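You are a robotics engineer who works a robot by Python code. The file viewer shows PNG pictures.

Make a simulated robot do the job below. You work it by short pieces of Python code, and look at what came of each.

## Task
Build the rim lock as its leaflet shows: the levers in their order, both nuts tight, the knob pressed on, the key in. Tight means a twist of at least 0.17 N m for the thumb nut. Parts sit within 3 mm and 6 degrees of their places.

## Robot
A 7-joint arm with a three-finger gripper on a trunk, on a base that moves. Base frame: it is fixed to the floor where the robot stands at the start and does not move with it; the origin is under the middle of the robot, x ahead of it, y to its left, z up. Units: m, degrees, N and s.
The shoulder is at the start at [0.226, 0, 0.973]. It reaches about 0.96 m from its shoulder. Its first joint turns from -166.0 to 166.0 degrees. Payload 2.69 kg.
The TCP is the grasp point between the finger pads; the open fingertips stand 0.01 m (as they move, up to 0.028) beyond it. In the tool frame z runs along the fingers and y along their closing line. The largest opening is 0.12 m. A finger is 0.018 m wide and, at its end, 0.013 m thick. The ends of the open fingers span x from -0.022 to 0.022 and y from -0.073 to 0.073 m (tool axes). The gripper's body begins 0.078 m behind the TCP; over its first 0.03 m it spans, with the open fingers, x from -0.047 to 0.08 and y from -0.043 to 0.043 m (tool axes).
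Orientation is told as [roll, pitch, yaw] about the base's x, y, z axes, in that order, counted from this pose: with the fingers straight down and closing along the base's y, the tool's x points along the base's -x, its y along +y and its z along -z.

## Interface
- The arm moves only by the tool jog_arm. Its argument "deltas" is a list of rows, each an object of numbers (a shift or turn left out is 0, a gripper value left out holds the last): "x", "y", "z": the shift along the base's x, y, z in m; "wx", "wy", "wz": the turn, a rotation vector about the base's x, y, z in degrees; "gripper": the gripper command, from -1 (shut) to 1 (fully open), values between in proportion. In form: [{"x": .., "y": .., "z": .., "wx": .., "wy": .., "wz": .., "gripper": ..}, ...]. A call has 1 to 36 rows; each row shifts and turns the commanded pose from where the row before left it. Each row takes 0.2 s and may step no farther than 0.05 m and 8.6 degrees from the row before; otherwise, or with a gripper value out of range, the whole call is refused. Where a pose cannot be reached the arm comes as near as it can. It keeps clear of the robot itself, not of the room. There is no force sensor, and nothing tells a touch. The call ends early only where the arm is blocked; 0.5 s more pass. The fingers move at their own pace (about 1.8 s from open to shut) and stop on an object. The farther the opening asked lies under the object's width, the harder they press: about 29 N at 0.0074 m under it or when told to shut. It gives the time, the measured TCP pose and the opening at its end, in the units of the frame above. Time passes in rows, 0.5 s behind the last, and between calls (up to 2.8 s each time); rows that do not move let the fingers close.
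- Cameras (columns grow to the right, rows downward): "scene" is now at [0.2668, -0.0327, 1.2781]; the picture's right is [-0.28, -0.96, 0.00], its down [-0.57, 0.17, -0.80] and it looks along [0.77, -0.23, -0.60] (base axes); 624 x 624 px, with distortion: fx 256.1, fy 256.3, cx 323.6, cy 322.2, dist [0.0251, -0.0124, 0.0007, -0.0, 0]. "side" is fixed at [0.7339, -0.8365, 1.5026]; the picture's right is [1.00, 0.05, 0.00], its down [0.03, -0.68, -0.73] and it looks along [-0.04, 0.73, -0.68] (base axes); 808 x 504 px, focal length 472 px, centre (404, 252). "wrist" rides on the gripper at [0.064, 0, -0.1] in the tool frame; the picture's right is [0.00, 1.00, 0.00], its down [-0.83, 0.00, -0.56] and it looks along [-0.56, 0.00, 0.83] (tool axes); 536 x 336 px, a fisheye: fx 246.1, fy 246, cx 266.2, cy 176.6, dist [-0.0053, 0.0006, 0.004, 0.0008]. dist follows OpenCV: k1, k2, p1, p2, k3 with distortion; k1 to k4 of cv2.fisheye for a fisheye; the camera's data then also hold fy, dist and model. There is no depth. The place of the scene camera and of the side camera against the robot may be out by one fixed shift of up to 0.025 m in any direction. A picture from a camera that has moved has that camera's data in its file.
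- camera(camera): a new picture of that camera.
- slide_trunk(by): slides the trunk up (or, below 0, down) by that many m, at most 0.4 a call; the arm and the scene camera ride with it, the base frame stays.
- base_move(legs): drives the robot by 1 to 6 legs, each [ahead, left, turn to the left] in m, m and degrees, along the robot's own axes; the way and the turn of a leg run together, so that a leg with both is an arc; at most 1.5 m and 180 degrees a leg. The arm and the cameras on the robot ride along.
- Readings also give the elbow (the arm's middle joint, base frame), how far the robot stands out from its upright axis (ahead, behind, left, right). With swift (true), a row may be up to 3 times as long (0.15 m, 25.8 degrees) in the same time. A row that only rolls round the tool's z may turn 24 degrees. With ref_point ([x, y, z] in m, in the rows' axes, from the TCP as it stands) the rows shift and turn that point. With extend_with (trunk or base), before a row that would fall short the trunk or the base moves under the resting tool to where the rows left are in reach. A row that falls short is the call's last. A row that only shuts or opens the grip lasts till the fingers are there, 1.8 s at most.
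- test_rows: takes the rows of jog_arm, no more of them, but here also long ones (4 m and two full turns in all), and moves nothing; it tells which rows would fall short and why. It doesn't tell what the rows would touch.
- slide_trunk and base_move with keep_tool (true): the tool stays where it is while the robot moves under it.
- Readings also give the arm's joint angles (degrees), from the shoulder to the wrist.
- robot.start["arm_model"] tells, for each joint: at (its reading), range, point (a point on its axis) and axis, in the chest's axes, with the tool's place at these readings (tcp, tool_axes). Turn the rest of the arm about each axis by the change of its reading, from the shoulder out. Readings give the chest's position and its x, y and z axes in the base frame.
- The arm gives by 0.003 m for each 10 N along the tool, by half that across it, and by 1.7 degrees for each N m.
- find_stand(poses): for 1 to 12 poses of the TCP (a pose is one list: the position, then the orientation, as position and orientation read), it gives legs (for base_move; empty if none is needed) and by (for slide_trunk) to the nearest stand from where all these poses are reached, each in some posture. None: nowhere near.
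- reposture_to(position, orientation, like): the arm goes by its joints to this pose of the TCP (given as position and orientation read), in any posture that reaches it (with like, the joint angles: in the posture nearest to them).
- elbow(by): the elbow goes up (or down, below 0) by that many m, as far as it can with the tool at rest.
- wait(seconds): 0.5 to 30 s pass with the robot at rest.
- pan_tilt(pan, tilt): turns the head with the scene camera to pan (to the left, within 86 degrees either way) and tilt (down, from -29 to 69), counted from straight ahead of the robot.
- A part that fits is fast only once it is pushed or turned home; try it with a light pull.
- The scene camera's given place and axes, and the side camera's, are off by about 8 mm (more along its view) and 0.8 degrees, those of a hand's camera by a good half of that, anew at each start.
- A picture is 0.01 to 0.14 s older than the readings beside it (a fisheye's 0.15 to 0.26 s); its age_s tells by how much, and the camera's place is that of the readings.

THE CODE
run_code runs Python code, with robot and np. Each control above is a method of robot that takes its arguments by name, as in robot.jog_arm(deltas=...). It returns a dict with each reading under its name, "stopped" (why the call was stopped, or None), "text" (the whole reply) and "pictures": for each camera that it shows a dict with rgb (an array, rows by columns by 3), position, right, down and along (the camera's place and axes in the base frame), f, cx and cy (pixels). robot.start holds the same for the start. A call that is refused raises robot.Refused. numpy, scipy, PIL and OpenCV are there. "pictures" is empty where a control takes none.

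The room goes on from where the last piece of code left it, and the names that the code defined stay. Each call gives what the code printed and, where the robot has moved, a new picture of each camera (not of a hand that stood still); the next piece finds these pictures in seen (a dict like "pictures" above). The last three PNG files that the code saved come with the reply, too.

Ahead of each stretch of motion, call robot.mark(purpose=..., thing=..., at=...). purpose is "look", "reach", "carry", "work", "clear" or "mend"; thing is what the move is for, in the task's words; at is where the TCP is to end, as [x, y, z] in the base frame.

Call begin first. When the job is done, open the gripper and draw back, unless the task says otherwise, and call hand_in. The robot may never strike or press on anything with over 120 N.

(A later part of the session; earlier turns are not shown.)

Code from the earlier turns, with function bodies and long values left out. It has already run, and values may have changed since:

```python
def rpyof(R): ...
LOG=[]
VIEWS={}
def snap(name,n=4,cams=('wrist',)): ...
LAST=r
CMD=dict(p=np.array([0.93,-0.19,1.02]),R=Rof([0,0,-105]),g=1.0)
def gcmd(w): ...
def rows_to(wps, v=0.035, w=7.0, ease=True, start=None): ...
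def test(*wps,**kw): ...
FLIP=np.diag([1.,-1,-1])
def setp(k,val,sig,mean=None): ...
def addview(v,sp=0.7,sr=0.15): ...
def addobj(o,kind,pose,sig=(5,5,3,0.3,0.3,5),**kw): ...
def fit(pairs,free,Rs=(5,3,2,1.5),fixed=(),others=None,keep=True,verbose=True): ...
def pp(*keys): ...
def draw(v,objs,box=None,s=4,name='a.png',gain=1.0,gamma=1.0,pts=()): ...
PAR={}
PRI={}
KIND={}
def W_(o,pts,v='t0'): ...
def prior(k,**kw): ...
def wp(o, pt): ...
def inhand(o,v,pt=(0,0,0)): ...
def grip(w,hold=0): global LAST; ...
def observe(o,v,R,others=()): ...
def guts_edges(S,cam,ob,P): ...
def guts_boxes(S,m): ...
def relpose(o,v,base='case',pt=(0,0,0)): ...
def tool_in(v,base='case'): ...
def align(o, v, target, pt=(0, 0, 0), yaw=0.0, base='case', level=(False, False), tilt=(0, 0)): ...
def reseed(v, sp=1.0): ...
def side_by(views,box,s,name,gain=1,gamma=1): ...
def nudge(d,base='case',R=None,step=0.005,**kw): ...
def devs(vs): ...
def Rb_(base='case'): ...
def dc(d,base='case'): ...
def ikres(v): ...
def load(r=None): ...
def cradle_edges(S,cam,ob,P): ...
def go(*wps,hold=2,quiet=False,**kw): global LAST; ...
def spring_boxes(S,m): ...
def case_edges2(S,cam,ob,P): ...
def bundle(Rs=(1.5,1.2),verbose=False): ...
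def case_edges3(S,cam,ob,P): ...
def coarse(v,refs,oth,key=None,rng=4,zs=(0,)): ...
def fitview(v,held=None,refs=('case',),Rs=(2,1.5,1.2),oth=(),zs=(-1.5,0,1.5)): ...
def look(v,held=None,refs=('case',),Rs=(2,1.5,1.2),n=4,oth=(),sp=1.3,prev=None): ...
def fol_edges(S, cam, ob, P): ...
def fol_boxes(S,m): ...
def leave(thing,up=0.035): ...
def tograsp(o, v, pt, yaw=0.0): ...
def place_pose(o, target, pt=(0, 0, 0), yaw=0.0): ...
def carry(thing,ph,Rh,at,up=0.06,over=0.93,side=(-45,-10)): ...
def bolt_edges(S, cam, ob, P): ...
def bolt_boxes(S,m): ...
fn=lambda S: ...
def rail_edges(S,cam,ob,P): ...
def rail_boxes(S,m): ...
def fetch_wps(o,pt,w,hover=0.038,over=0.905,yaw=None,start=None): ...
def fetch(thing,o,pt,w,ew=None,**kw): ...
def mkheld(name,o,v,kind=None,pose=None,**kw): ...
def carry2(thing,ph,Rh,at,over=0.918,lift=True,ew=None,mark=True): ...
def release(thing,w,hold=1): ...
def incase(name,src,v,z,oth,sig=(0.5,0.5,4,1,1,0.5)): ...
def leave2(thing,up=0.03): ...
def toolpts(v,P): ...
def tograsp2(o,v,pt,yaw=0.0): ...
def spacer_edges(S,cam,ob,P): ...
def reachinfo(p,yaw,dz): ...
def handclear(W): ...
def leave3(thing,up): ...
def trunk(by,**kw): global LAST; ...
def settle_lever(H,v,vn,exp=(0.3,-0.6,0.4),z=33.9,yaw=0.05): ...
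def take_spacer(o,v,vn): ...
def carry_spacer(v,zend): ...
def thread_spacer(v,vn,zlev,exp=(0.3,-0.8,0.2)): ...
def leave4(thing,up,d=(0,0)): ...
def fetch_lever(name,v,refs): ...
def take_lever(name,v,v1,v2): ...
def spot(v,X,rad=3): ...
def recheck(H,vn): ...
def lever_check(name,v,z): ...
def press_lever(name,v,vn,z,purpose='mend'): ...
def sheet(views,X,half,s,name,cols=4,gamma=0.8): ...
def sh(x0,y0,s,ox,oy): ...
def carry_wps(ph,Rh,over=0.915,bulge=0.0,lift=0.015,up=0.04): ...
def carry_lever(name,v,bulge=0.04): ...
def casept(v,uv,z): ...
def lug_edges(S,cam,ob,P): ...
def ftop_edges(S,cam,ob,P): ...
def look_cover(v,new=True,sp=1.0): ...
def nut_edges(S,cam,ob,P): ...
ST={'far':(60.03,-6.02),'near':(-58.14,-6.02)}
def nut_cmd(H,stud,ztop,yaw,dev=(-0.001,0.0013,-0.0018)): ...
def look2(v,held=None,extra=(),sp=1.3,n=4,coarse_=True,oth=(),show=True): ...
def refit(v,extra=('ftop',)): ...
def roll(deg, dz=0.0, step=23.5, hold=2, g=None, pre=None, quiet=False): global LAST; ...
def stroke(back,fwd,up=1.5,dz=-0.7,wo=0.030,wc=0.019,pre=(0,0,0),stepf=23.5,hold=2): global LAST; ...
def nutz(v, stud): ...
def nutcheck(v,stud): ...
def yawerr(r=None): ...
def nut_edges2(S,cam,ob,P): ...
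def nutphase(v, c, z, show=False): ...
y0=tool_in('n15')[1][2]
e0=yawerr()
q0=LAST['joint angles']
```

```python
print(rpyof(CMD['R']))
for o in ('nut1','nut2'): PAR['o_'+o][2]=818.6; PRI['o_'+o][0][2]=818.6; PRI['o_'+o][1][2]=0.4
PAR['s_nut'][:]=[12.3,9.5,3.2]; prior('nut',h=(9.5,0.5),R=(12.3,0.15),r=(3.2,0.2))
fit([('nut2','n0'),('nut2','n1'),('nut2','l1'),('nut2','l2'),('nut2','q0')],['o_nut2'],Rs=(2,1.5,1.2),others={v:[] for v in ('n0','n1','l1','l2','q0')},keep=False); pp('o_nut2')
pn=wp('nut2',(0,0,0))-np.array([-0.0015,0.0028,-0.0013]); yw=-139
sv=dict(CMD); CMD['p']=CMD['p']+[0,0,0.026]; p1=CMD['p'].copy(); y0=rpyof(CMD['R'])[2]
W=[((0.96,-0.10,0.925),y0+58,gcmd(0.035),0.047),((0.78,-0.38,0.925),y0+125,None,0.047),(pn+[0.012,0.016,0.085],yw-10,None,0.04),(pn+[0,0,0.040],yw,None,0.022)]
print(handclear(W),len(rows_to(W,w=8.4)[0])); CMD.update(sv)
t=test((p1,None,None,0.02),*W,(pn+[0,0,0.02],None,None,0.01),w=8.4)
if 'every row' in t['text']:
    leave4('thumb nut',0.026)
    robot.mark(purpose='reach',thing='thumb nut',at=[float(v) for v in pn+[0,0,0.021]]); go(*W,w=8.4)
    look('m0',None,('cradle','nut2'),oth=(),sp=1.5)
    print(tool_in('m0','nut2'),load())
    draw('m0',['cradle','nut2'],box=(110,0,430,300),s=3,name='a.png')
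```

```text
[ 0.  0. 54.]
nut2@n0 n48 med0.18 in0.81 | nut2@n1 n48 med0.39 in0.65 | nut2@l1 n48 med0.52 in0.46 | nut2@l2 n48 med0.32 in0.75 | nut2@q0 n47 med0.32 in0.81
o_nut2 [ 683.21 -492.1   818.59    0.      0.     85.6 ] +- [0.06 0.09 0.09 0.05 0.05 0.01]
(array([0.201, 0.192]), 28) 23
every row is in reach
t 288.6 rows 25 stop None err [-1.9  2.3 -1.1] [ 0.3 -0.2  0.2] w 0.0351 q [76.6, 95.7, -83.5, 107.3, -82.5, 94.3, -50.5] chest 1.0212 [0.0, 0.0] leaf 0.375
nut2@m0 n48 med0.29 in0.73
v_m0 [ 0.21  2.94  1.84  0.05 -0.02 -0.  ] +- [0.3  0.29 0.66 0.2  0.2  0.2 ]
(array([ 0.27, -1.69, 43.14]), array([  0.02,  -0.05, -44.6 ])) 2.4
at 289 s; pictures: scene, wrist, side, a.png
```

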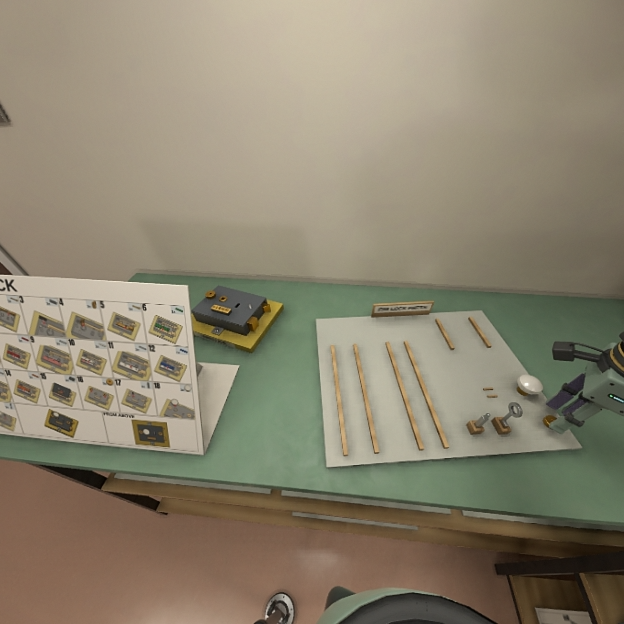

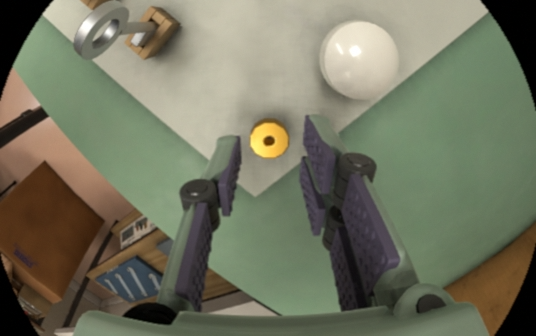

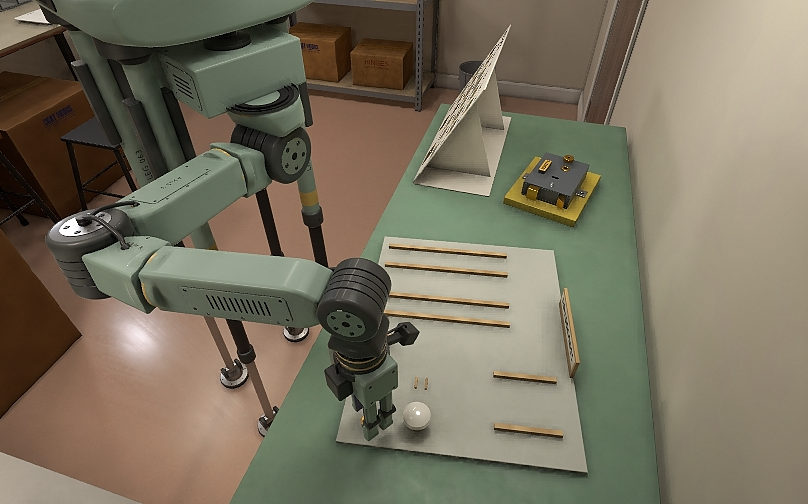

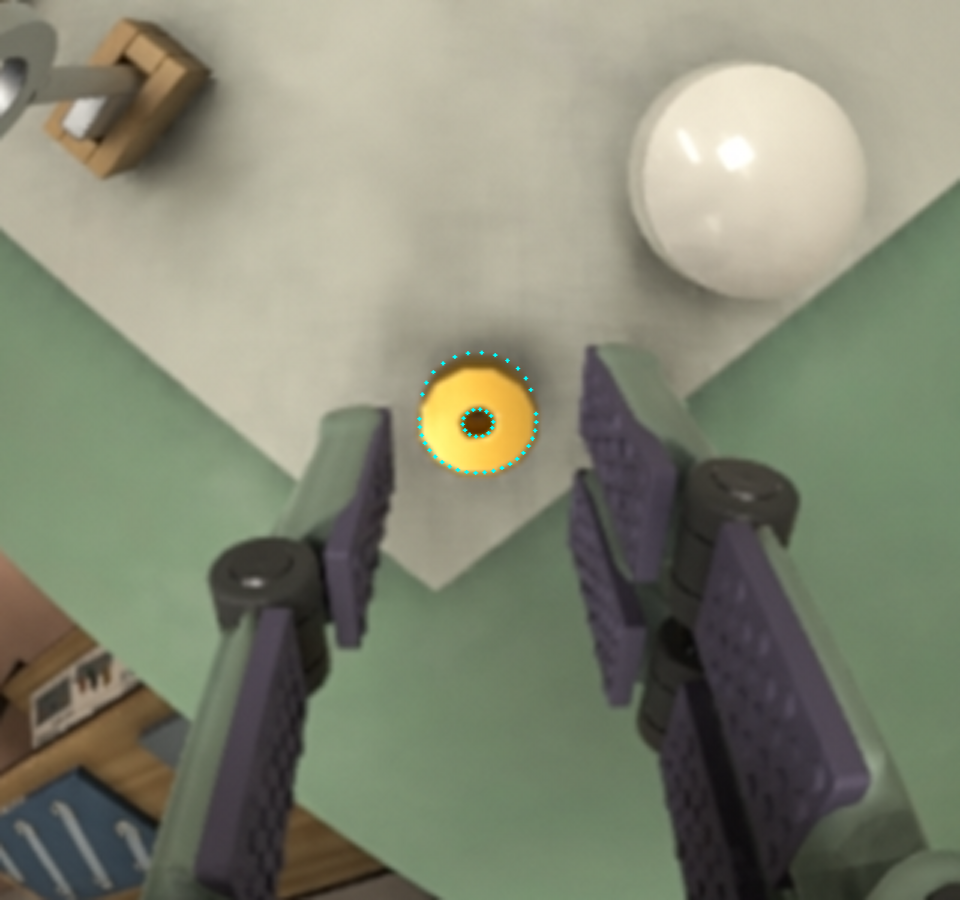

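```python
import inspect
PAR['v_m0'][:]=[-1.5,2.8,-1.2,0,0,0]; PRI['v_m0'][0][:3]=[-1.5,2.8,-1.2]; PRI['v_m0'][1][:3]=[2,2,0.2]
fit([('nut2','m0')],['v_m0'],Rs=(4,3,2,1.2),others={'m0':[]},keep=False); pp('v_m0')
print(inhand('nut2','m0'))
draw('m0',['nut2'],box=(0,0,536,336),s=2,name='a.png')
print(PAR['s_nut'],KIND['nut']['names'])
for e in LOG[-60:]:
    print((e[0]['p']*1000).round(1),rpyof(e[0]['R'])[2].round(1),round(e[0]['g'],2),e[1]['position'],e[1]['gripper_width'],e[1]['clock'])
```

```text
nut2@m0 n48 med0.40 in0.56
v_m0 [-0.98  2.03 -1.13 -0.01  0.01 -0.  ] +- [0.18 0.18 0.2  0.2  0.2  0.2 ]
(array([  0.12,   0.92, -40.17]), array([-0.01, -0.01, 44.6 ]))
[12.3  9.5  3.2] ['R', 'h', 'r']
[1044.2  140.1  884.5] 150.8 0.28 [1.0441, 0.1439, 0.8811] 0.0826 111.9
[1043.7  140.1  874.9] 150.5 0.28 [1.0432, 0.1421, 0.8732] 0.0826 112.8
[1043.4  140.9  860.1] 150.8 0.28 [1.0447, 0.1434, 0.8567] 0.0826 114.1
[1043.4  140.9  905.1] 150.8 0.43 [1.0448, 0.1431, 0.9038] 0.0861 115.8
[ 701.  -140.9  937. ] -94.6 -0.43 [0.7005, -0.1399, 0.9344] 0.0341 120.1
[ 701.2 -141.8  844.3] -94.2 -0.43 [0.7013, -0.1385, 0.8458] 0.0341 122.8
[ 700.7 -141.7  845.2] -94.2 -0.65 [0.7002, -0.1391, 0.8448] 0.0259 123.9
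[1044.6  139.9  891.7] -119.3 -0.65 [1.0448, 0.1414, 0.889] 0.0259 128.7
[1044.6  139.4  887. ] -118.8 -0.65 [1.0443, 0.1418, 0.8841] 0.0259 129.5
[1045.4  139.5  868.1] -118.8 -0.75 [1.0451, 0.1441, 0.8668] 0.0148 132.5
[1045.4  139.5  908.1] -118.8 -0.75 [1.0461, 0.1444, 0.9079] 0.0148 133.5
[ 741.8 -261.9  852.5] 175.5 0.53 [0.7414, -0.2588, 0.8512] 0.0917 136.8
[ 741.4 -262.7  837.8] 175.5 0.53 [0.7412, -0.2597, 0.8349] 0.0917 137.7
[1044.8  139.7  883.6] 150.8 0.28 [1.0443, 0.1446, 0.882] 0.0827 142.4
[1044.6  139.4  863.9] 150.7 0.28 [1.0444, 0.1413, 0.8613] 0.0827 143.9
[1044.5  141.5  907.9] 150.7 0.43 [1.0433, 0.1428, 0.9046] 0.0862 145.7
[ 900.6 -156.1  857.3] -94.4 -0.43 [0.9002, -0.1557, 0.8553] 0.0339 150.1
[ 901.3 -154.8  846.3] -94.4 -0.43 [0.9001, -0.1538, 0.846] 0.0339 151.2
[ 901.3 -154.8  847. ] -94.4 -0.65 [0.9009, -0.1517, 0.8451] 0.0262 152.6
[1045.3  141.1  891.4] -119.3 -0.65 [1.0448, 0.1413, 0.8888] 0.0262 155.5
[1046.4  141.1  886.3] -119.3 -0.65 [1.0455, 0.1416, 0.8847] 0.0262 156.4
[1046.1  141.6  886.2] -119.3 -0.65 [1.0457, 0.1421, 0.8842] 0.0262 157.1
[1044.4  139.9  872. ] -119.3 -0.75 [1.0434, 0.1409, 0.8703] 0.0149 159.6
[1044.4  139.9  908. ] -119.3 -0.75 [1.0435, 0.1416, 0.904] 0.0149 160.7
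[ 692.6 -258.1  852.8] 175.7 0.53 [0.6912, -0.2561, 0.8521] 0.0916 164.2
[ 692.3 -257.4  838.1] 175.5 0.53 [0.6926, -0.2541, 0.8381] 0.0916 165.1
[1045.1  139.6  884.7] 150.7 0.28 [1.0436, 0.1416, 0.8833] 0.0828 170.0
[1044.4  141.3  868.4] 150.9 0.28 [1.0444, 0.1423, 0.8653] 0.0828 171.3
[1044.2  141.8  908.4] 150.9 0.43 [1.0432, 0.1436, 0.9063] 0.0864 172.9
[ 799.3 -149.1  857.3] -94.6 -0.43 [0.8001, -0.1472, 0.8555] 0.0344 177.4
[ 799.2 -150.9  846.3] -94.5 -0.43 [0.7993, -0.1478, 0.8451] 0.0344 178.4
[1044.2  139.1  892.4] -119.2 -0.65 [1.0443, 0.1427, 0.8913] 0.0261 182.5
[1044.6  137.9  885.9] -119.3 -0.65 [1.0454, 0.1401, 0.8838] 0.0261 183.4
[1041.6  131.9  915.9] -119.3 -0.51 [1.0392, 0.1345, 0.9157] 0.0298 185.1
[ 930.  -307.5  856.2] 174.5 -0.57 [0.9291, -0.3057, 0.8552] 0.0254 188.2
[ 929.8 -307.7  842. ] 173.9 -0.57 [0.9272, -0.3042, 0.8401] 0.0254 189.3
[1033.   119.1  890.2] -119.0 -0.78 [1.0315, 0.1201, 0.889] 0.0179 194.3
[1034.1  119.9  877.2] -118.8 -0.78 [1.0324, 0.1205, 0.875] 0.0179 195.6
[1034.3  119.7  911.2] -118.8 -0.64 [1.0327, 0.1216, 0.9112] 0.0218 197.2
[ 750.4 -144.8  857. ] -94.8 -0.43 [0.7497, -0.1428, 0.8561] 0.0337 200.2
[ 751.7 -145.9  845.4] -94.4 -0.43 [0.7505, -0.1433, 0.8456] 0.0337 201.1
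[1044.5  139.8  892.4] -119.0 -0.65 [1.0428, 0.1419, 0.8916] 0.026 205.4
[1045.7  139.8  884.5] -119.0 -0.65 [1.044, 0.1421, 0.8835] 0.026 206.3
[1042.7  133.8  914.5] -119.0 -0.51 [1.0409, 0.1362, 0.9128] 0.0295 207.8
[ 891.2 -446.2  869.4] -94.3 -0.55 [0.8888, -0.4443, 0.8677] 0.0268 211.5
[ 892.8 -446.5  850. ] -94.5 -0.55 [0.8903, -0.4452, 0.8495] 0.0268 212.4
[ 892.8 -446.5  872. ] -94.5 -0.9 [0.8908, -0.445, 0.87] 0.016 214.5
[1038.9  139.9  905.2] -119.1 -0.9 [1.0361, 0.1425, 0.9023] 0.016 218.4
[1040.9  140.   902.2] -119.2 -0.9 [1.0375, 0.1421, 0.9008] 0.016 219.1
[1041.1  140.   894.7] -119.0 -0.9 [1.0391, 0.1426, 0.8937] 0.016 220.2
[1040.5  140.1  887.3] -119.2 -0.9 [1.0401, 0.1426, 0.8867] 0.016 221.3
[1037.5  134.1  917.3] -119.2 -0.57 [1.0361, 0.1369, 0.915] 0.0257 223.3
[ 687.9 -446.6  858.8] -94.4 -0.42 [0.6873, -0.4437, 0.8576] 0.0346 227.6
[ 688.5 -447.6  840.8] -94.2 -0.42 [0.6868, -0.4457, 0.8392] 0.0346 228.7
[1102.4  173.2  904.7] 22.0 -0.68 [1.1007, 0.176, 0.903] 0.0242 234.9
[1103.2  174.5  899.3] 22.0 -0.68 [1.1021, 0.176, 0.8987] 0.0242 235.8
[1103.1  175.2  894.7] 22.0 -0.68 [1.1032, 0.1775, 0.8929] 0.0242 236.9
[1102.7  174.9  892.1] 22.0 -0.68 [1.1022, 0.1766, 0.8925] 0.0242 237.8
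[1102.6  175.7  918. ] 54.0 -0.47 [1.1018, 0.1763, 0.9176] 0.0318 283.5
[ 684.7 -494.9  859.9] -139.0 -0.42 [0.6828, -0.4926, 0.8588] 0.0351 288.6
at 289 s; pictures: a.png
```

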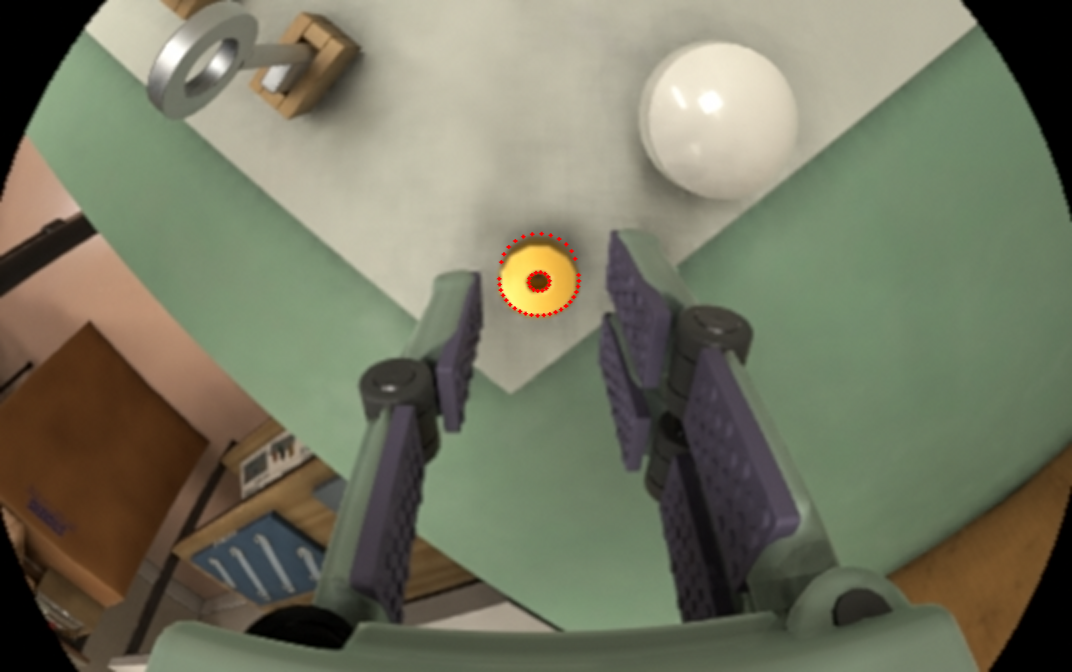

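```python
p=CMD['p']+CMD['R']@FLIP@np.array([0.12,1.2,0])/1000; p[2]=0.8408
robot.mark(purpose='reach',thing='second thumb nut',at=[float(v) for v in p])
go((p,None,None,0.012))
snap('m1',4); addview('m1',1.5,0.2); d=(np.array(LAST['position'])-CMD['p'])*1000
PAR['v_m1'][:3]=d; PRI['v_m1'][0][:3]=d; PRI['v_m1'][1][:3]=[2,2,0.5]
fit([('nut2','m1')],['v_m1'],Rs=(4,3,2,1.2),others={'m1':[]},keep=False); pp('v_m1')
print(inhand('nut2','m1'),load())
draw('m1',['nut2'],box=(170,60,370,260),s=4,name='a.png')
```

```text
t 289.5 rows 4 stop None err [ 0.5  1.6 -1.2] [ 0.3 -0.2  0.2] w 0.0351 q [76.6, 94.4, -85.4, 108.0, -84.2, 92.9, -50.1] chest 1.0212 [0.0, 0.0] leaf 0.375
nut2@m1 n46 med0.41 in0.54
v_m1 [-0.09  1.69 -0.73 -0.    0.01  0.  ] +- [0.22 0.22 0.43 0.2  0.2  0.2 ]
(array([ -0.45,   0.56, -21.48]), array([-0.01, -0.  , 44.6 ])) 2.4
at 290 s; pictures: scene, wrist, side, a.png
```

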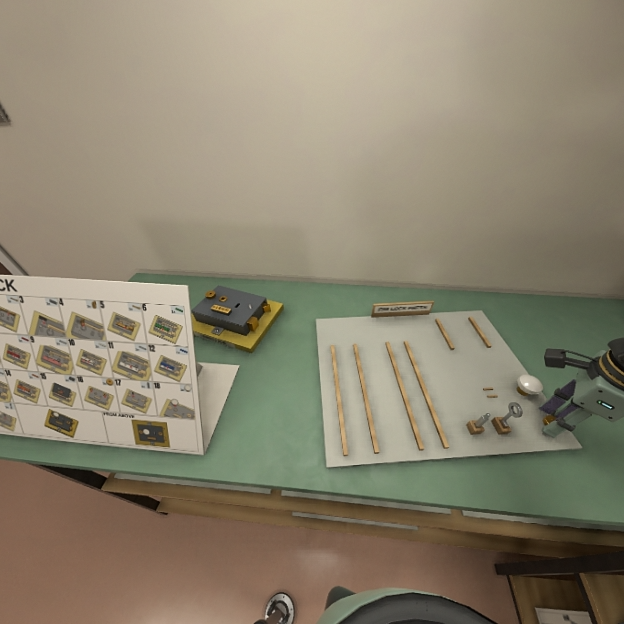

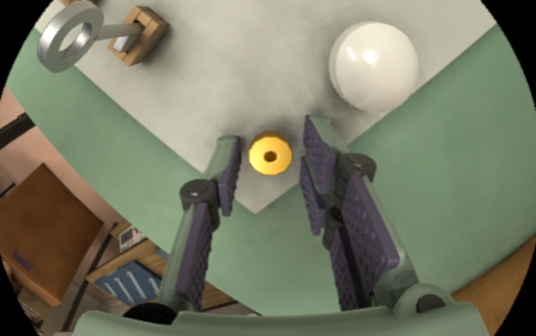

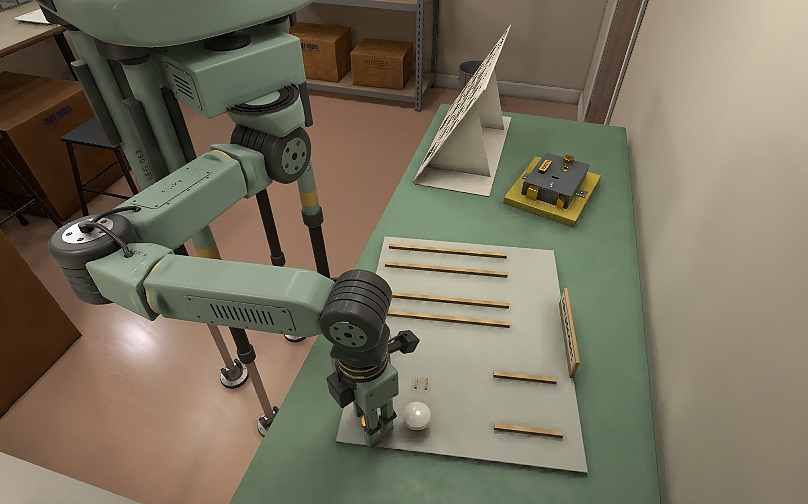

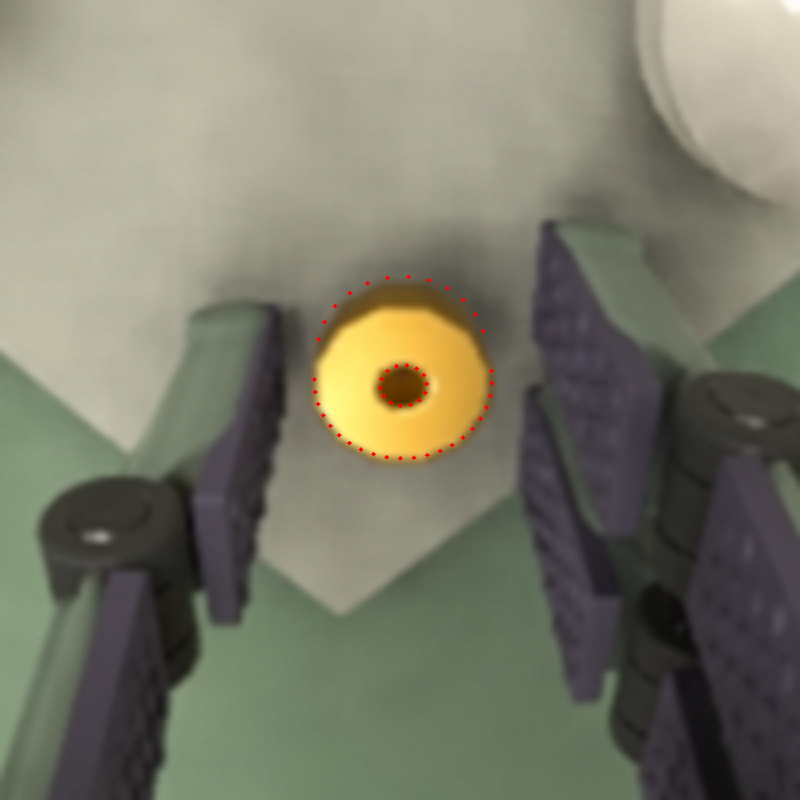

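```python
grip(0.019,hold=1)
snap('m2',4); addview('m2',1.5,0.2)
setp('o_nutH',[-0.2,-0.5,-21,0,0,0],[0.7,1,1.5,0.3,0.3,0.01]); 
fit([('nutH','m2')],['o_nutH'],Rs=(2.5,1.5,1.2),others={'m2':[]},keep=False); pp('o_nutH')
draw('m2',['nutH'],box=(170,60,370,260),s=4,name='a.png')
print(ST)
print(wp('case',(*ST['near'],59)))
```

```text
t 290.7 grip 0.0239 None err [ 0.5  1.7 -1.2]
nutH@m2 n44 med0.30 in0.64
o_nutH [ -0.9   -0.27 -21.8    0.03   0.05  -0.  ] +- [0.37 0.09 0.59 0.29 0.29 0.01]
{'far': (60.03, -6.02), 'near': (-58.14, -6.02)}
[1.0441 0.0721 0.8821]
at 291 s; pictures: scene, wrist, side, a.png
```

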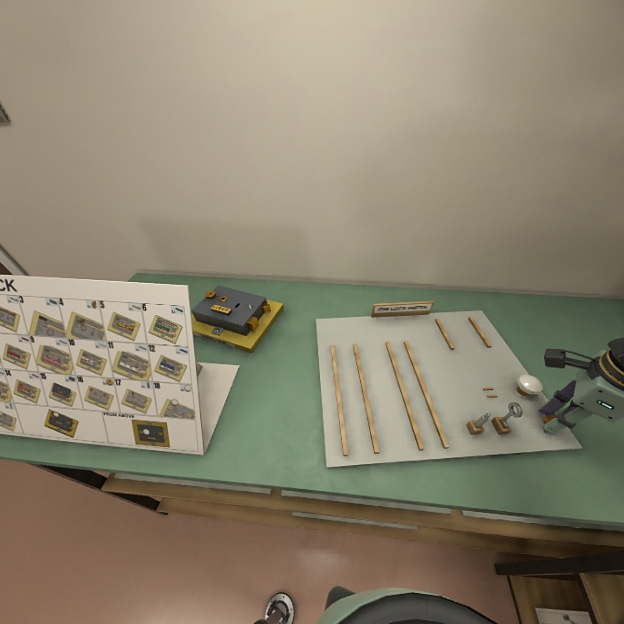

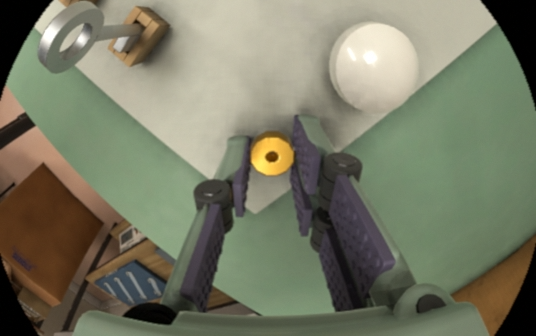

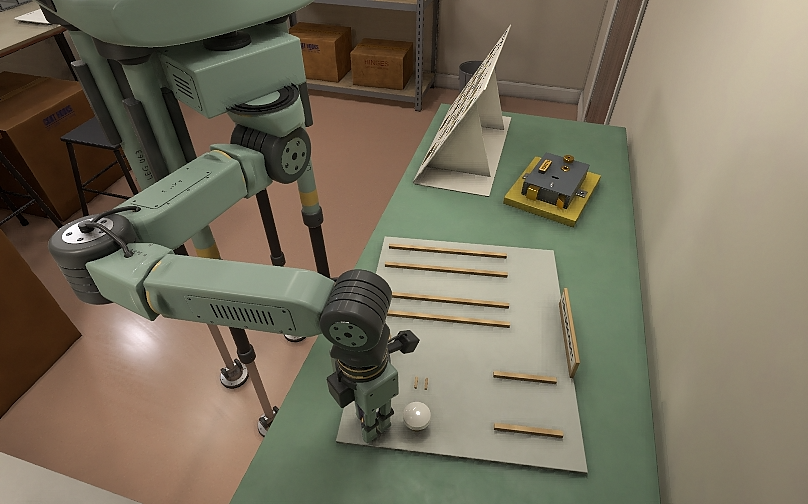

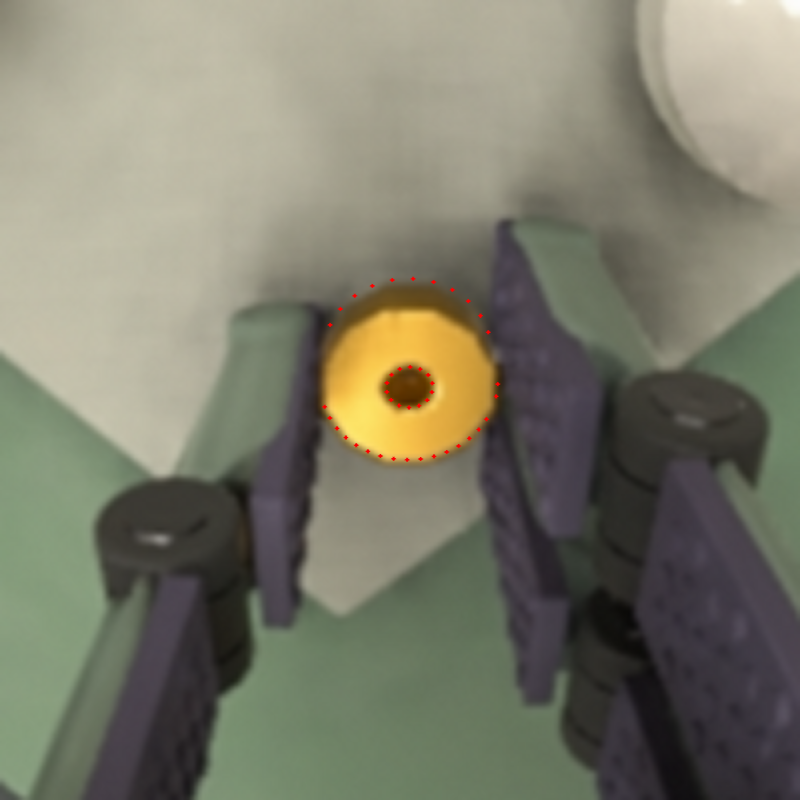

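```python
PAR['o_nutH'][:3]=[-0.6,-0.27,-21.3]
ph,Rh=nut_cmd('nutH','near',59.5,25.0)
p0=CMD['p'].copy(); d=ph-p0; L=np.linalg.norm(d[:2]); print(ph,L)
def P(f,z): q=p0+d*f; q[2]=z; return q
W=[(p0+[0,0,0.018],None,None,0.018),(P(0.012/L,0.895),-133,None,0.04),(P(0.04/L,0.928),-125,None,0.045),(P(0.5,0.934),-58,None,0.047),(P(1-0.04/L,0.93),10,None,0.047),(P(1-0.008/L,0.92),18,None,0.04),(ph,Rh,None,0.02)]
rows,_=rows_to(W,w=8.4); print(len(rows)); test(*W,w=8.4); print(handclear(W))
for e in LOG[-8:]: print(rpyof(e[0]['R'])[2].round(1),e[1]['joint angles'])
```

```text
[1.0446 0.0703 0.9057] 0.6695953457882706
23
every row is in reach
(array([0.131, 0.184]), 28)
-94.2 [77.5, 92.4, -83.9, 116.3, -85.2, 94.3, -87.4]
22.0 [-37.8, 100.4, -89.6, 46.9, -82.8, 97.4, -157.6]
22.0 [-37.9, 99.9, -89.8, 46.7, -83.0, 97.0, -157.7]
22.0 [-37.9, 99.6, -90.0, 46.8, -83.1, 96.6, -157.6]
22.0 [-37.6, 99.5, -90.0, 47.4, -83.2, 96.2, -157.3]
54.0 [-38.7, 106.4, -101.6, 45.9, -70.4, 93.1, 169.0]
-139.0 [76.6, 95.7, -83.5, 107.3, -82.5, 94.3, -50.5]
-139.0 [76.6, 94.4, -85.4, 108.0, -84.2, 92.9, -50.1]
at 291 s; pictures: scene, wrist, side
```

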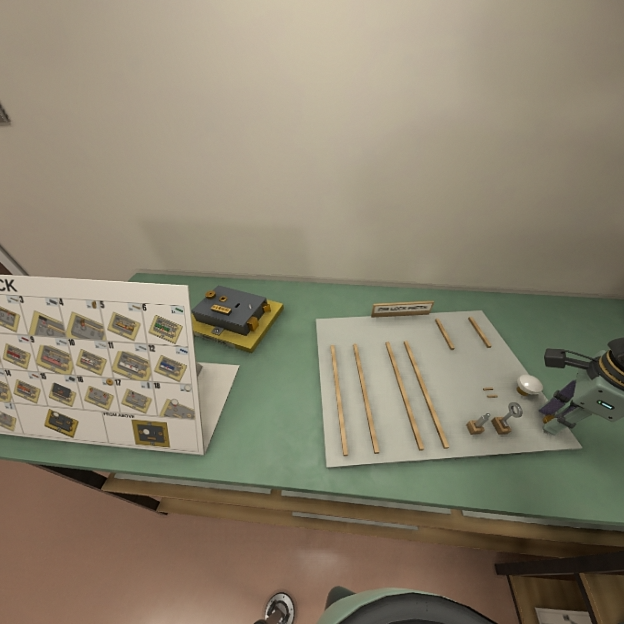

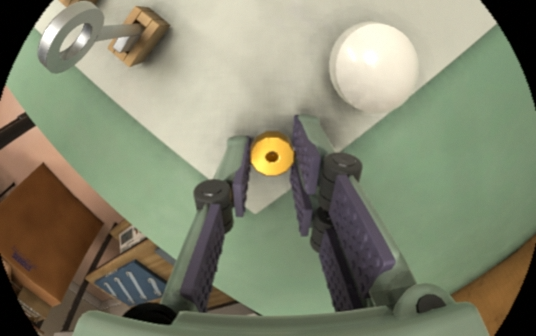

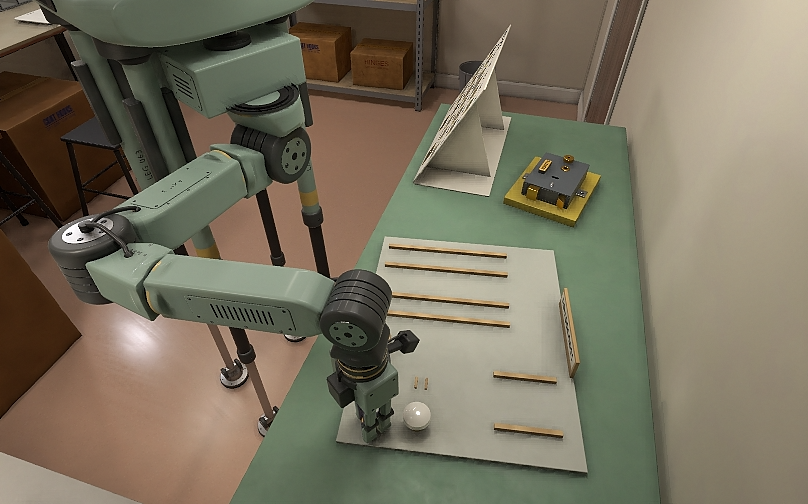

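```python
robot.mark(purpose='carry',thing='second thumb nut',at=[float(v) for v in ph-[0,0,0.012]])
go(*W,w=8.4)
look2('m3','nutH',('ftop',))
print(relpose('nutH','m3'),relpose('nutH','m3',pt=(0,0,-12))[0],tool_in('m3'),load())
draw('m3',['case','coverC','nutH','ftop'],box=(100,20,440,260),s=3,name='a.png',gamma=0.7)
```

```text
t 295.8 rows 25 stop None err [-1.4  3.7  0.4] [0.  0.1 0.1] w 0.0239 q [-14.7, 99.9, -84.4, 77.7, -81.4, 97.6, -152.3] chest 1.0217 [0.0, 0.0] leaf 0.172
[('case', 83, 0.13), ('coverC', 58, 0.09)]
v_m3 [-2.5  -0.14 -1.09 -0.19  0.03 -0.02] +- [0.22 0.23 0.25 0.13 0.13 0.08]
nutH@m3 n40 med0.23 in0.88
o_nutH [ -0.5   -0.4  -20.21   0.02   0.11  -0.  ] +- [0.29 0.08 0.5  0.29 0.29 0.01]
(array([-60.19,  -5.27,  61.3 ]), array([  0.23,  -0.02, 144.09])) [-60.22  -5.3   49.3 ] (array([-60.75,  -5.27,  81.51]), array([  0.21,  -0.14, 144.09])) 2.4
at 296 s; pictures: scene, wrist, side, a.png
```

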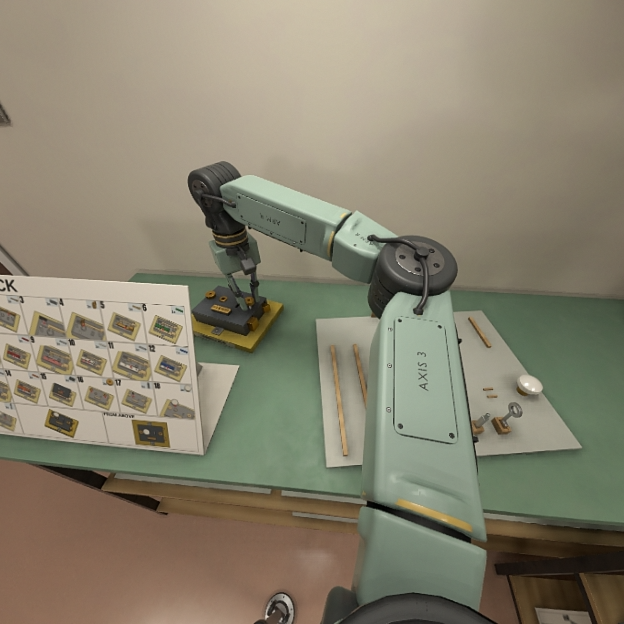

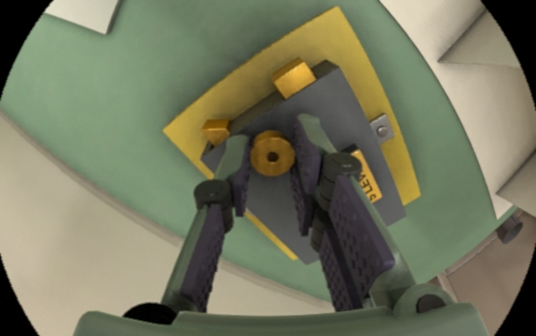

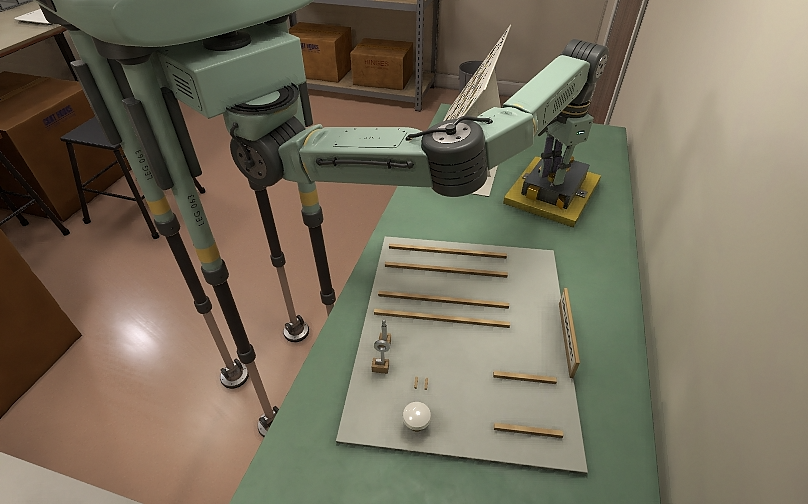

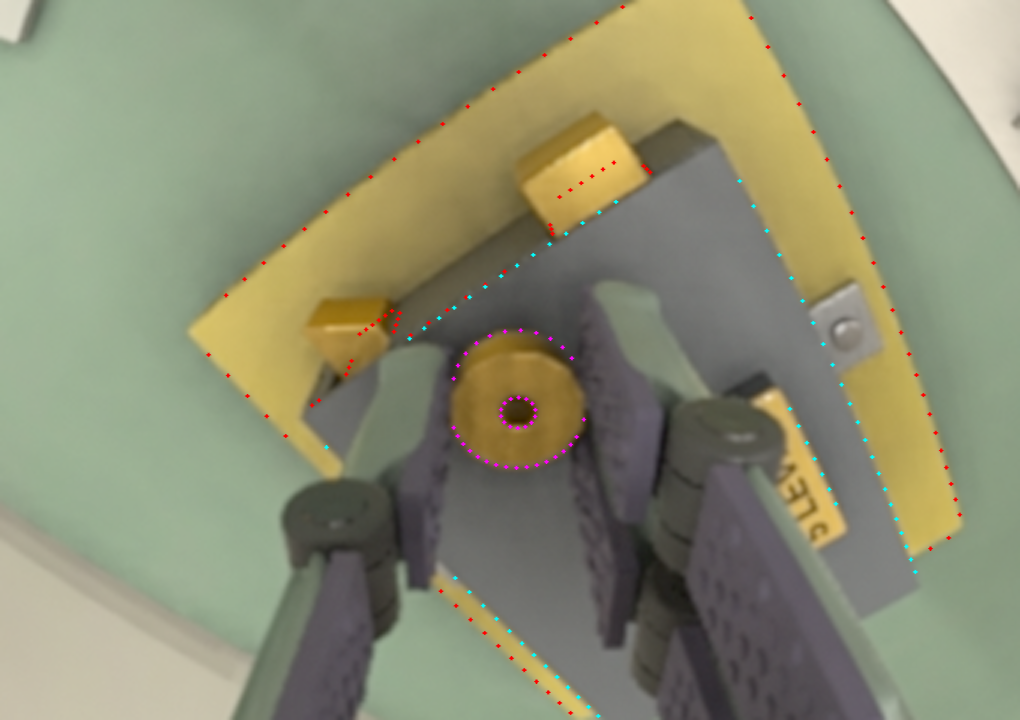

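```python
for v in ['n2','n3','n4','n5','n6','n7','n8','n9','n10','n11','n12','n13','n14','n15','n16','m3']:
    V=VIEWS[v]; pc,Rc=V['cmd']
    print(v,(pc*1000).round(1),rpyof(Rc)[2].round(0),PAR['v_'+v].round(2),tool_in(v)[0],[k for k in V.keys() if k not in('rgb',)][:0], ((np.array(V['read'])-pc)*1000).round(1) if 'read' in V else '')
print(VIEWS['m3'].keys())
for e in LOG[-8:]: print((e[0]['p']*1000).round(1),((np.array(e[1]['position'])-e[0]['p'])*1000).round(1))
```

```text
Traceback (most recent call last):
  File "code186", line 3, in <module>
    print(v,(pc*1000).round(1),rpyof(Rc)[2].round(0),PAR['v_'+v].round(2),tool_in(v)[0],[k for k in V.keys() if k not in('rgb',)][:0], ((np.array(V['read'])-pc)*1000).round(1) if 'read' in V else '')
                                                                                                                                         ~~~~~~~~~~~~~~~~~~~^~~
TypeError: unsupported operand type(s) for -: 'dict' and 'float'
at 296 s; pictures: none, as the robot has not moved
```

```python
for v in ['n2','n3','n4','n5','n6','n7','n8','n9','n10','n11','n12','n13','n14','n15','n16','m3']:
    V=VIEWS[v]; pc,Rc=V['cmd']; e=(np.array(V['read']['position'])-pc)*1000
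    print(v,(pc*1000).round(1),rpyof(Rc)[2].round(0),'fit',PAR['v_'+v].round(2),'tool',tool_in(v)[0],'read',e.round(1),'diff',(PAR['v_'+v][:3]-e).round(1))
```

```text
n2 [1102.4  173.2  904.7] 22.0 fit [-2.08  0.76 -1.12 -0.17 -0.14 -0.1 ] tool [58.31 -5.6  80.39] read [-1.7  2.8 -1.7] diff [-0.3 -2.   0.6]
n3 [1103.2  174.5  899.3] 22.0 fit [-1.66 -0.24 -1.28 -0.13 -0.16 -0.13] tool [59.11 -6.48 74.83] read [-1.1  1.5 -0.6] diff [-0.6 -1.7 -0.7]
n4 [1103.1  175.2  894.7] 22.0 fit [-1.12 -0.06 -0.88 -0.18 -0.19 -0.15] tool [60.09 -6.52 70.61] read [ 0.1  2.3 -1.8] diff [-1.2 -2.4  0.9]
n5 [1102.7  174.9  892.1] 22.0 fit [-0.7   0.1  -0.16 -0.04 -0.38 -0.16] tool [60.02 -6.55 68.75] read [-0.5  1.7  0.4] diff [-0.2 -1.6 -0.6]
n6 [1102.7  174.9  891.1] -119.0 fit [-1.63  0.48  0.33  0.12 -0.02  0.29] tool [59.89 -5.56 68.24] read [-1.9  1.9  0.6] diff [ 0.3 -1.4 -0.3]
n7 [1102.7  174.9  890.9] 61.0 fit [-0.49  0.42 -0.25  0.06 -0.22  0.37] tool [60.4  -6.58 67.46] read [-0.3  2.9  0.4] diff [-0.2 -2.4 -0.7]
n8 [1102.5  175.   892.1] 61.0 fit [-0.81 -0.1  -1.37  0.07 -0.12  0.22] tool [59.79 -6.36 67.55] read [-0.9  2.6 -1.2] diff [ 0.1 -2.7 -0.2]
n9 [1102.5  175.   892. ] 61.0 fit [-1.04 -0.34 -1.57 -0.08 -0.14 -0.05] tool [59.46 -6.27 67.24] read [-1.1  2.3 -1.5] diff [ 0.1 -2.6 -0.1]
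n10 [1102.5  175.   892.1] 61.0 fit [-1.15 -1.06 -1.47 -0.02 -0.12  0.22] tool [58.78 -6.53 67.45] read [-1.8  0.3 -1.3] diff [ 0.7 -1.3 -0.2]
n11 [1102.6  175.7  892. ] -119.0 fit [-0.73  0.79 -1.52  0.36 -0.04  0.34] tool [61.2  -5.69 67.29] read [ 0.8  1.5 -1.2] diff [-1.6 -0.7 -0.3]
n12 [1102.6  175.7  892. ] 61.0 fit [-0.85 -1.19 -1.82  0.   -0.14  0.54] tool [59.42 -6.55 66.99] read [ 0.   0.6 -1.9] diff [-0.9 -1.8  0.1]
n13 [1102.6  175.7  892. ] 121.0 fit [-0.75  0.06 -1.68  0.13 -0.17  0.03] tool [60.55 -6.03 67.13] read [-2.2  1.8 -1.3] diff [ 1.4 -1.7 -0.4]
n14 [1102.6  175.7  892. ] 61.0 fit [ 0.45 -1.14 -3.32  0.14 -0.06  0.44] tool [60.08 -7.67 65.49] read [ 0.4  1.  -2.2] diff [ 0.  -2.1 -1.1]
n15 [1102.6  175.7  892. ] 54.0 fit [-1.22 -1.76 -1.5  -0.19 -0.18  0.95] tool [58.74 -6.5  67.31] read [-1.2  0.6 -1.8] diff [-0.  -2.4  0.3]
n16 [1102.6  175.7  892. ] 54.0 fit [-1.95  0.33 -1.62 -0.07 -0.3  -0.25] tool [60.21 -4.85 67.19] read [-1.2  1.9 -2.9] diff [-0.8 -1.6  1.3]
m3 [1044.6   70.3  905.7] 25.0 fit [-2.5  -0.14 -1.09 -0.19  0.03 -0.02] tool [-60.75  -5.27  81.51] read [-1.4  3.7  0.4] diff [-1.1 -3.9 -1.5]
at 296 s; pictures: none, as the robot has not moved
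```

```python
nudge((2.15,-0.72,-5.2),step=0.006)
look2('m4','nutH',('ftop',))
print(relpose('nutH','m4'),relpose('nutH','m4',pt=(0,0,-12))[0],tool_in('m4'),load())
draw('m4',['case','coverC','nutH'],box=(180,80,360,220),s=5,name='a.png',gamma=0.7,pts=W_('case',[(*ST['near'],42.3)]))
```

```text
t 296.7 rows 3 stop None err [-2.4  2.6 -0.3] [0.  0.1 0.1] w 0.0239 q [-14.8, 99.5, -84.7, 77.6, -81.7, 97.2, -152.3] chest 1.0216 [0.0001, 0.0] leaf 0.172
[('case', 81, 0.14), ('coverC', 54, 0.11)]
v_m4 [-3.1  -0.41 -0.53 -0.13 -0.05 -0.12] +- [0.21 0.22 0.25 0.13 0.13 0.08]
nutH@m4 n39 med0.16 in0.90
o_nutH [ -0.44  -0.37 -20.1    0.01   0.11   0.  ] +- [0.3  0.07 0.49 0.29 0.29 0.01]
(array([-58.6 ,  -5.6 ,  56.77]), array([  0.19,   0.07, 143.99])) [-58.61  -5.64  44.77] (array([-59.13,  -5.6 ,  76.87]), array([  0.18,  -0.04, 143.99])) -0.0
at 297 s; pictures: scene, wrist, side, a.png
```

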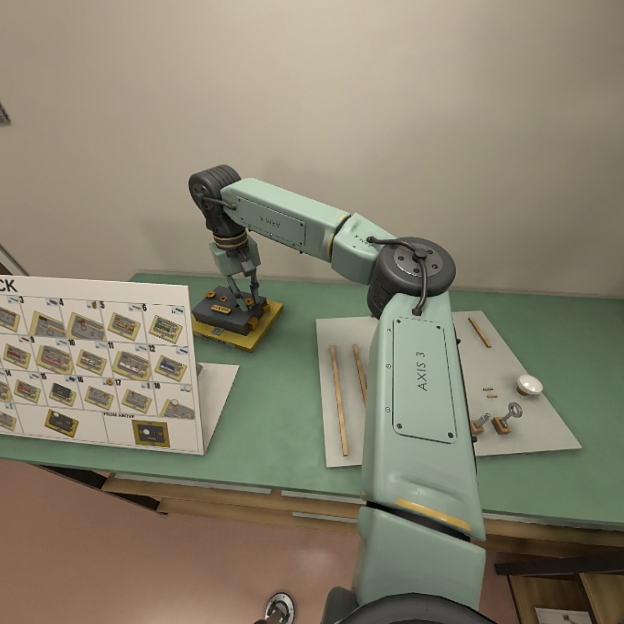

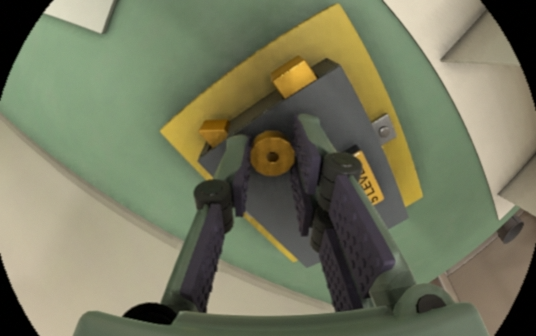

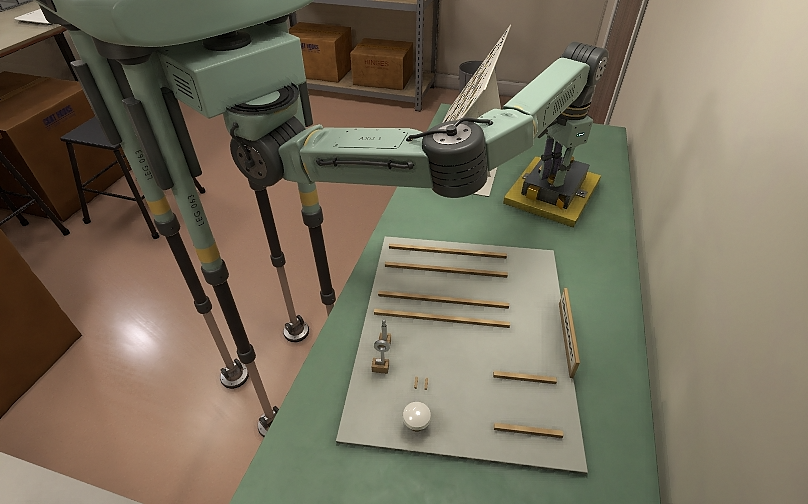

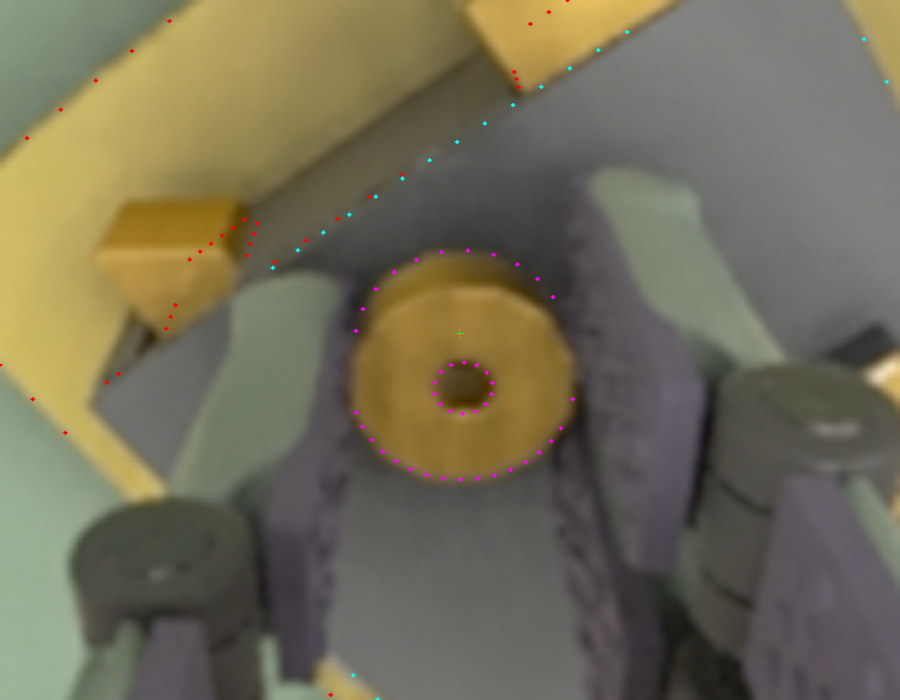

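```python
nudge((0.5,-0.42,-5.3),step=0.003)
look2('m5','nutH',('ftop',))
print(relpose('nutH','m5'),tool_in('m5'),load())
draw('m5',['case','coverC','nutH'],box=(180,80,360,220),s=5,name='a.png',gamma=0.7)
```

```text
t 297.6 rows 4 stop None err [-2.5  2.5  1.9] [0.  0.2 0.1] w 0.0239 q [-15.0, 99.3, -84.9, 77.5, -81.8, 97.0, -152.4] chest 1.0217 [-0.0004, 0.0] leaf 0.171
[('case', 81, 0.15), ('coverC', 54, 0.1)]
v_m5 [-3.33 -0.63  1.89 -0.13  0.01 -0.12] +- [0.2  0.21 0.24 0.13 0.12 0.08]
nutH@m5 n40 med0.14 in0.82
o_nutH [ -0.49  -0.32 -20.06   0.01   0.11   0.  ] +- [0.31 0.07 0.49 0.29 0.3  0.01]
(array([-58.4 ,  -5.98,  53.93]), array([  0.17,   0.01, 143.98])) (array([-58.93,  -5.92,  73.99]), array([  0.16,  -0.09, 143.98])) 11.8
at 298 s; pictures: scene, wrist, side, a.png
```

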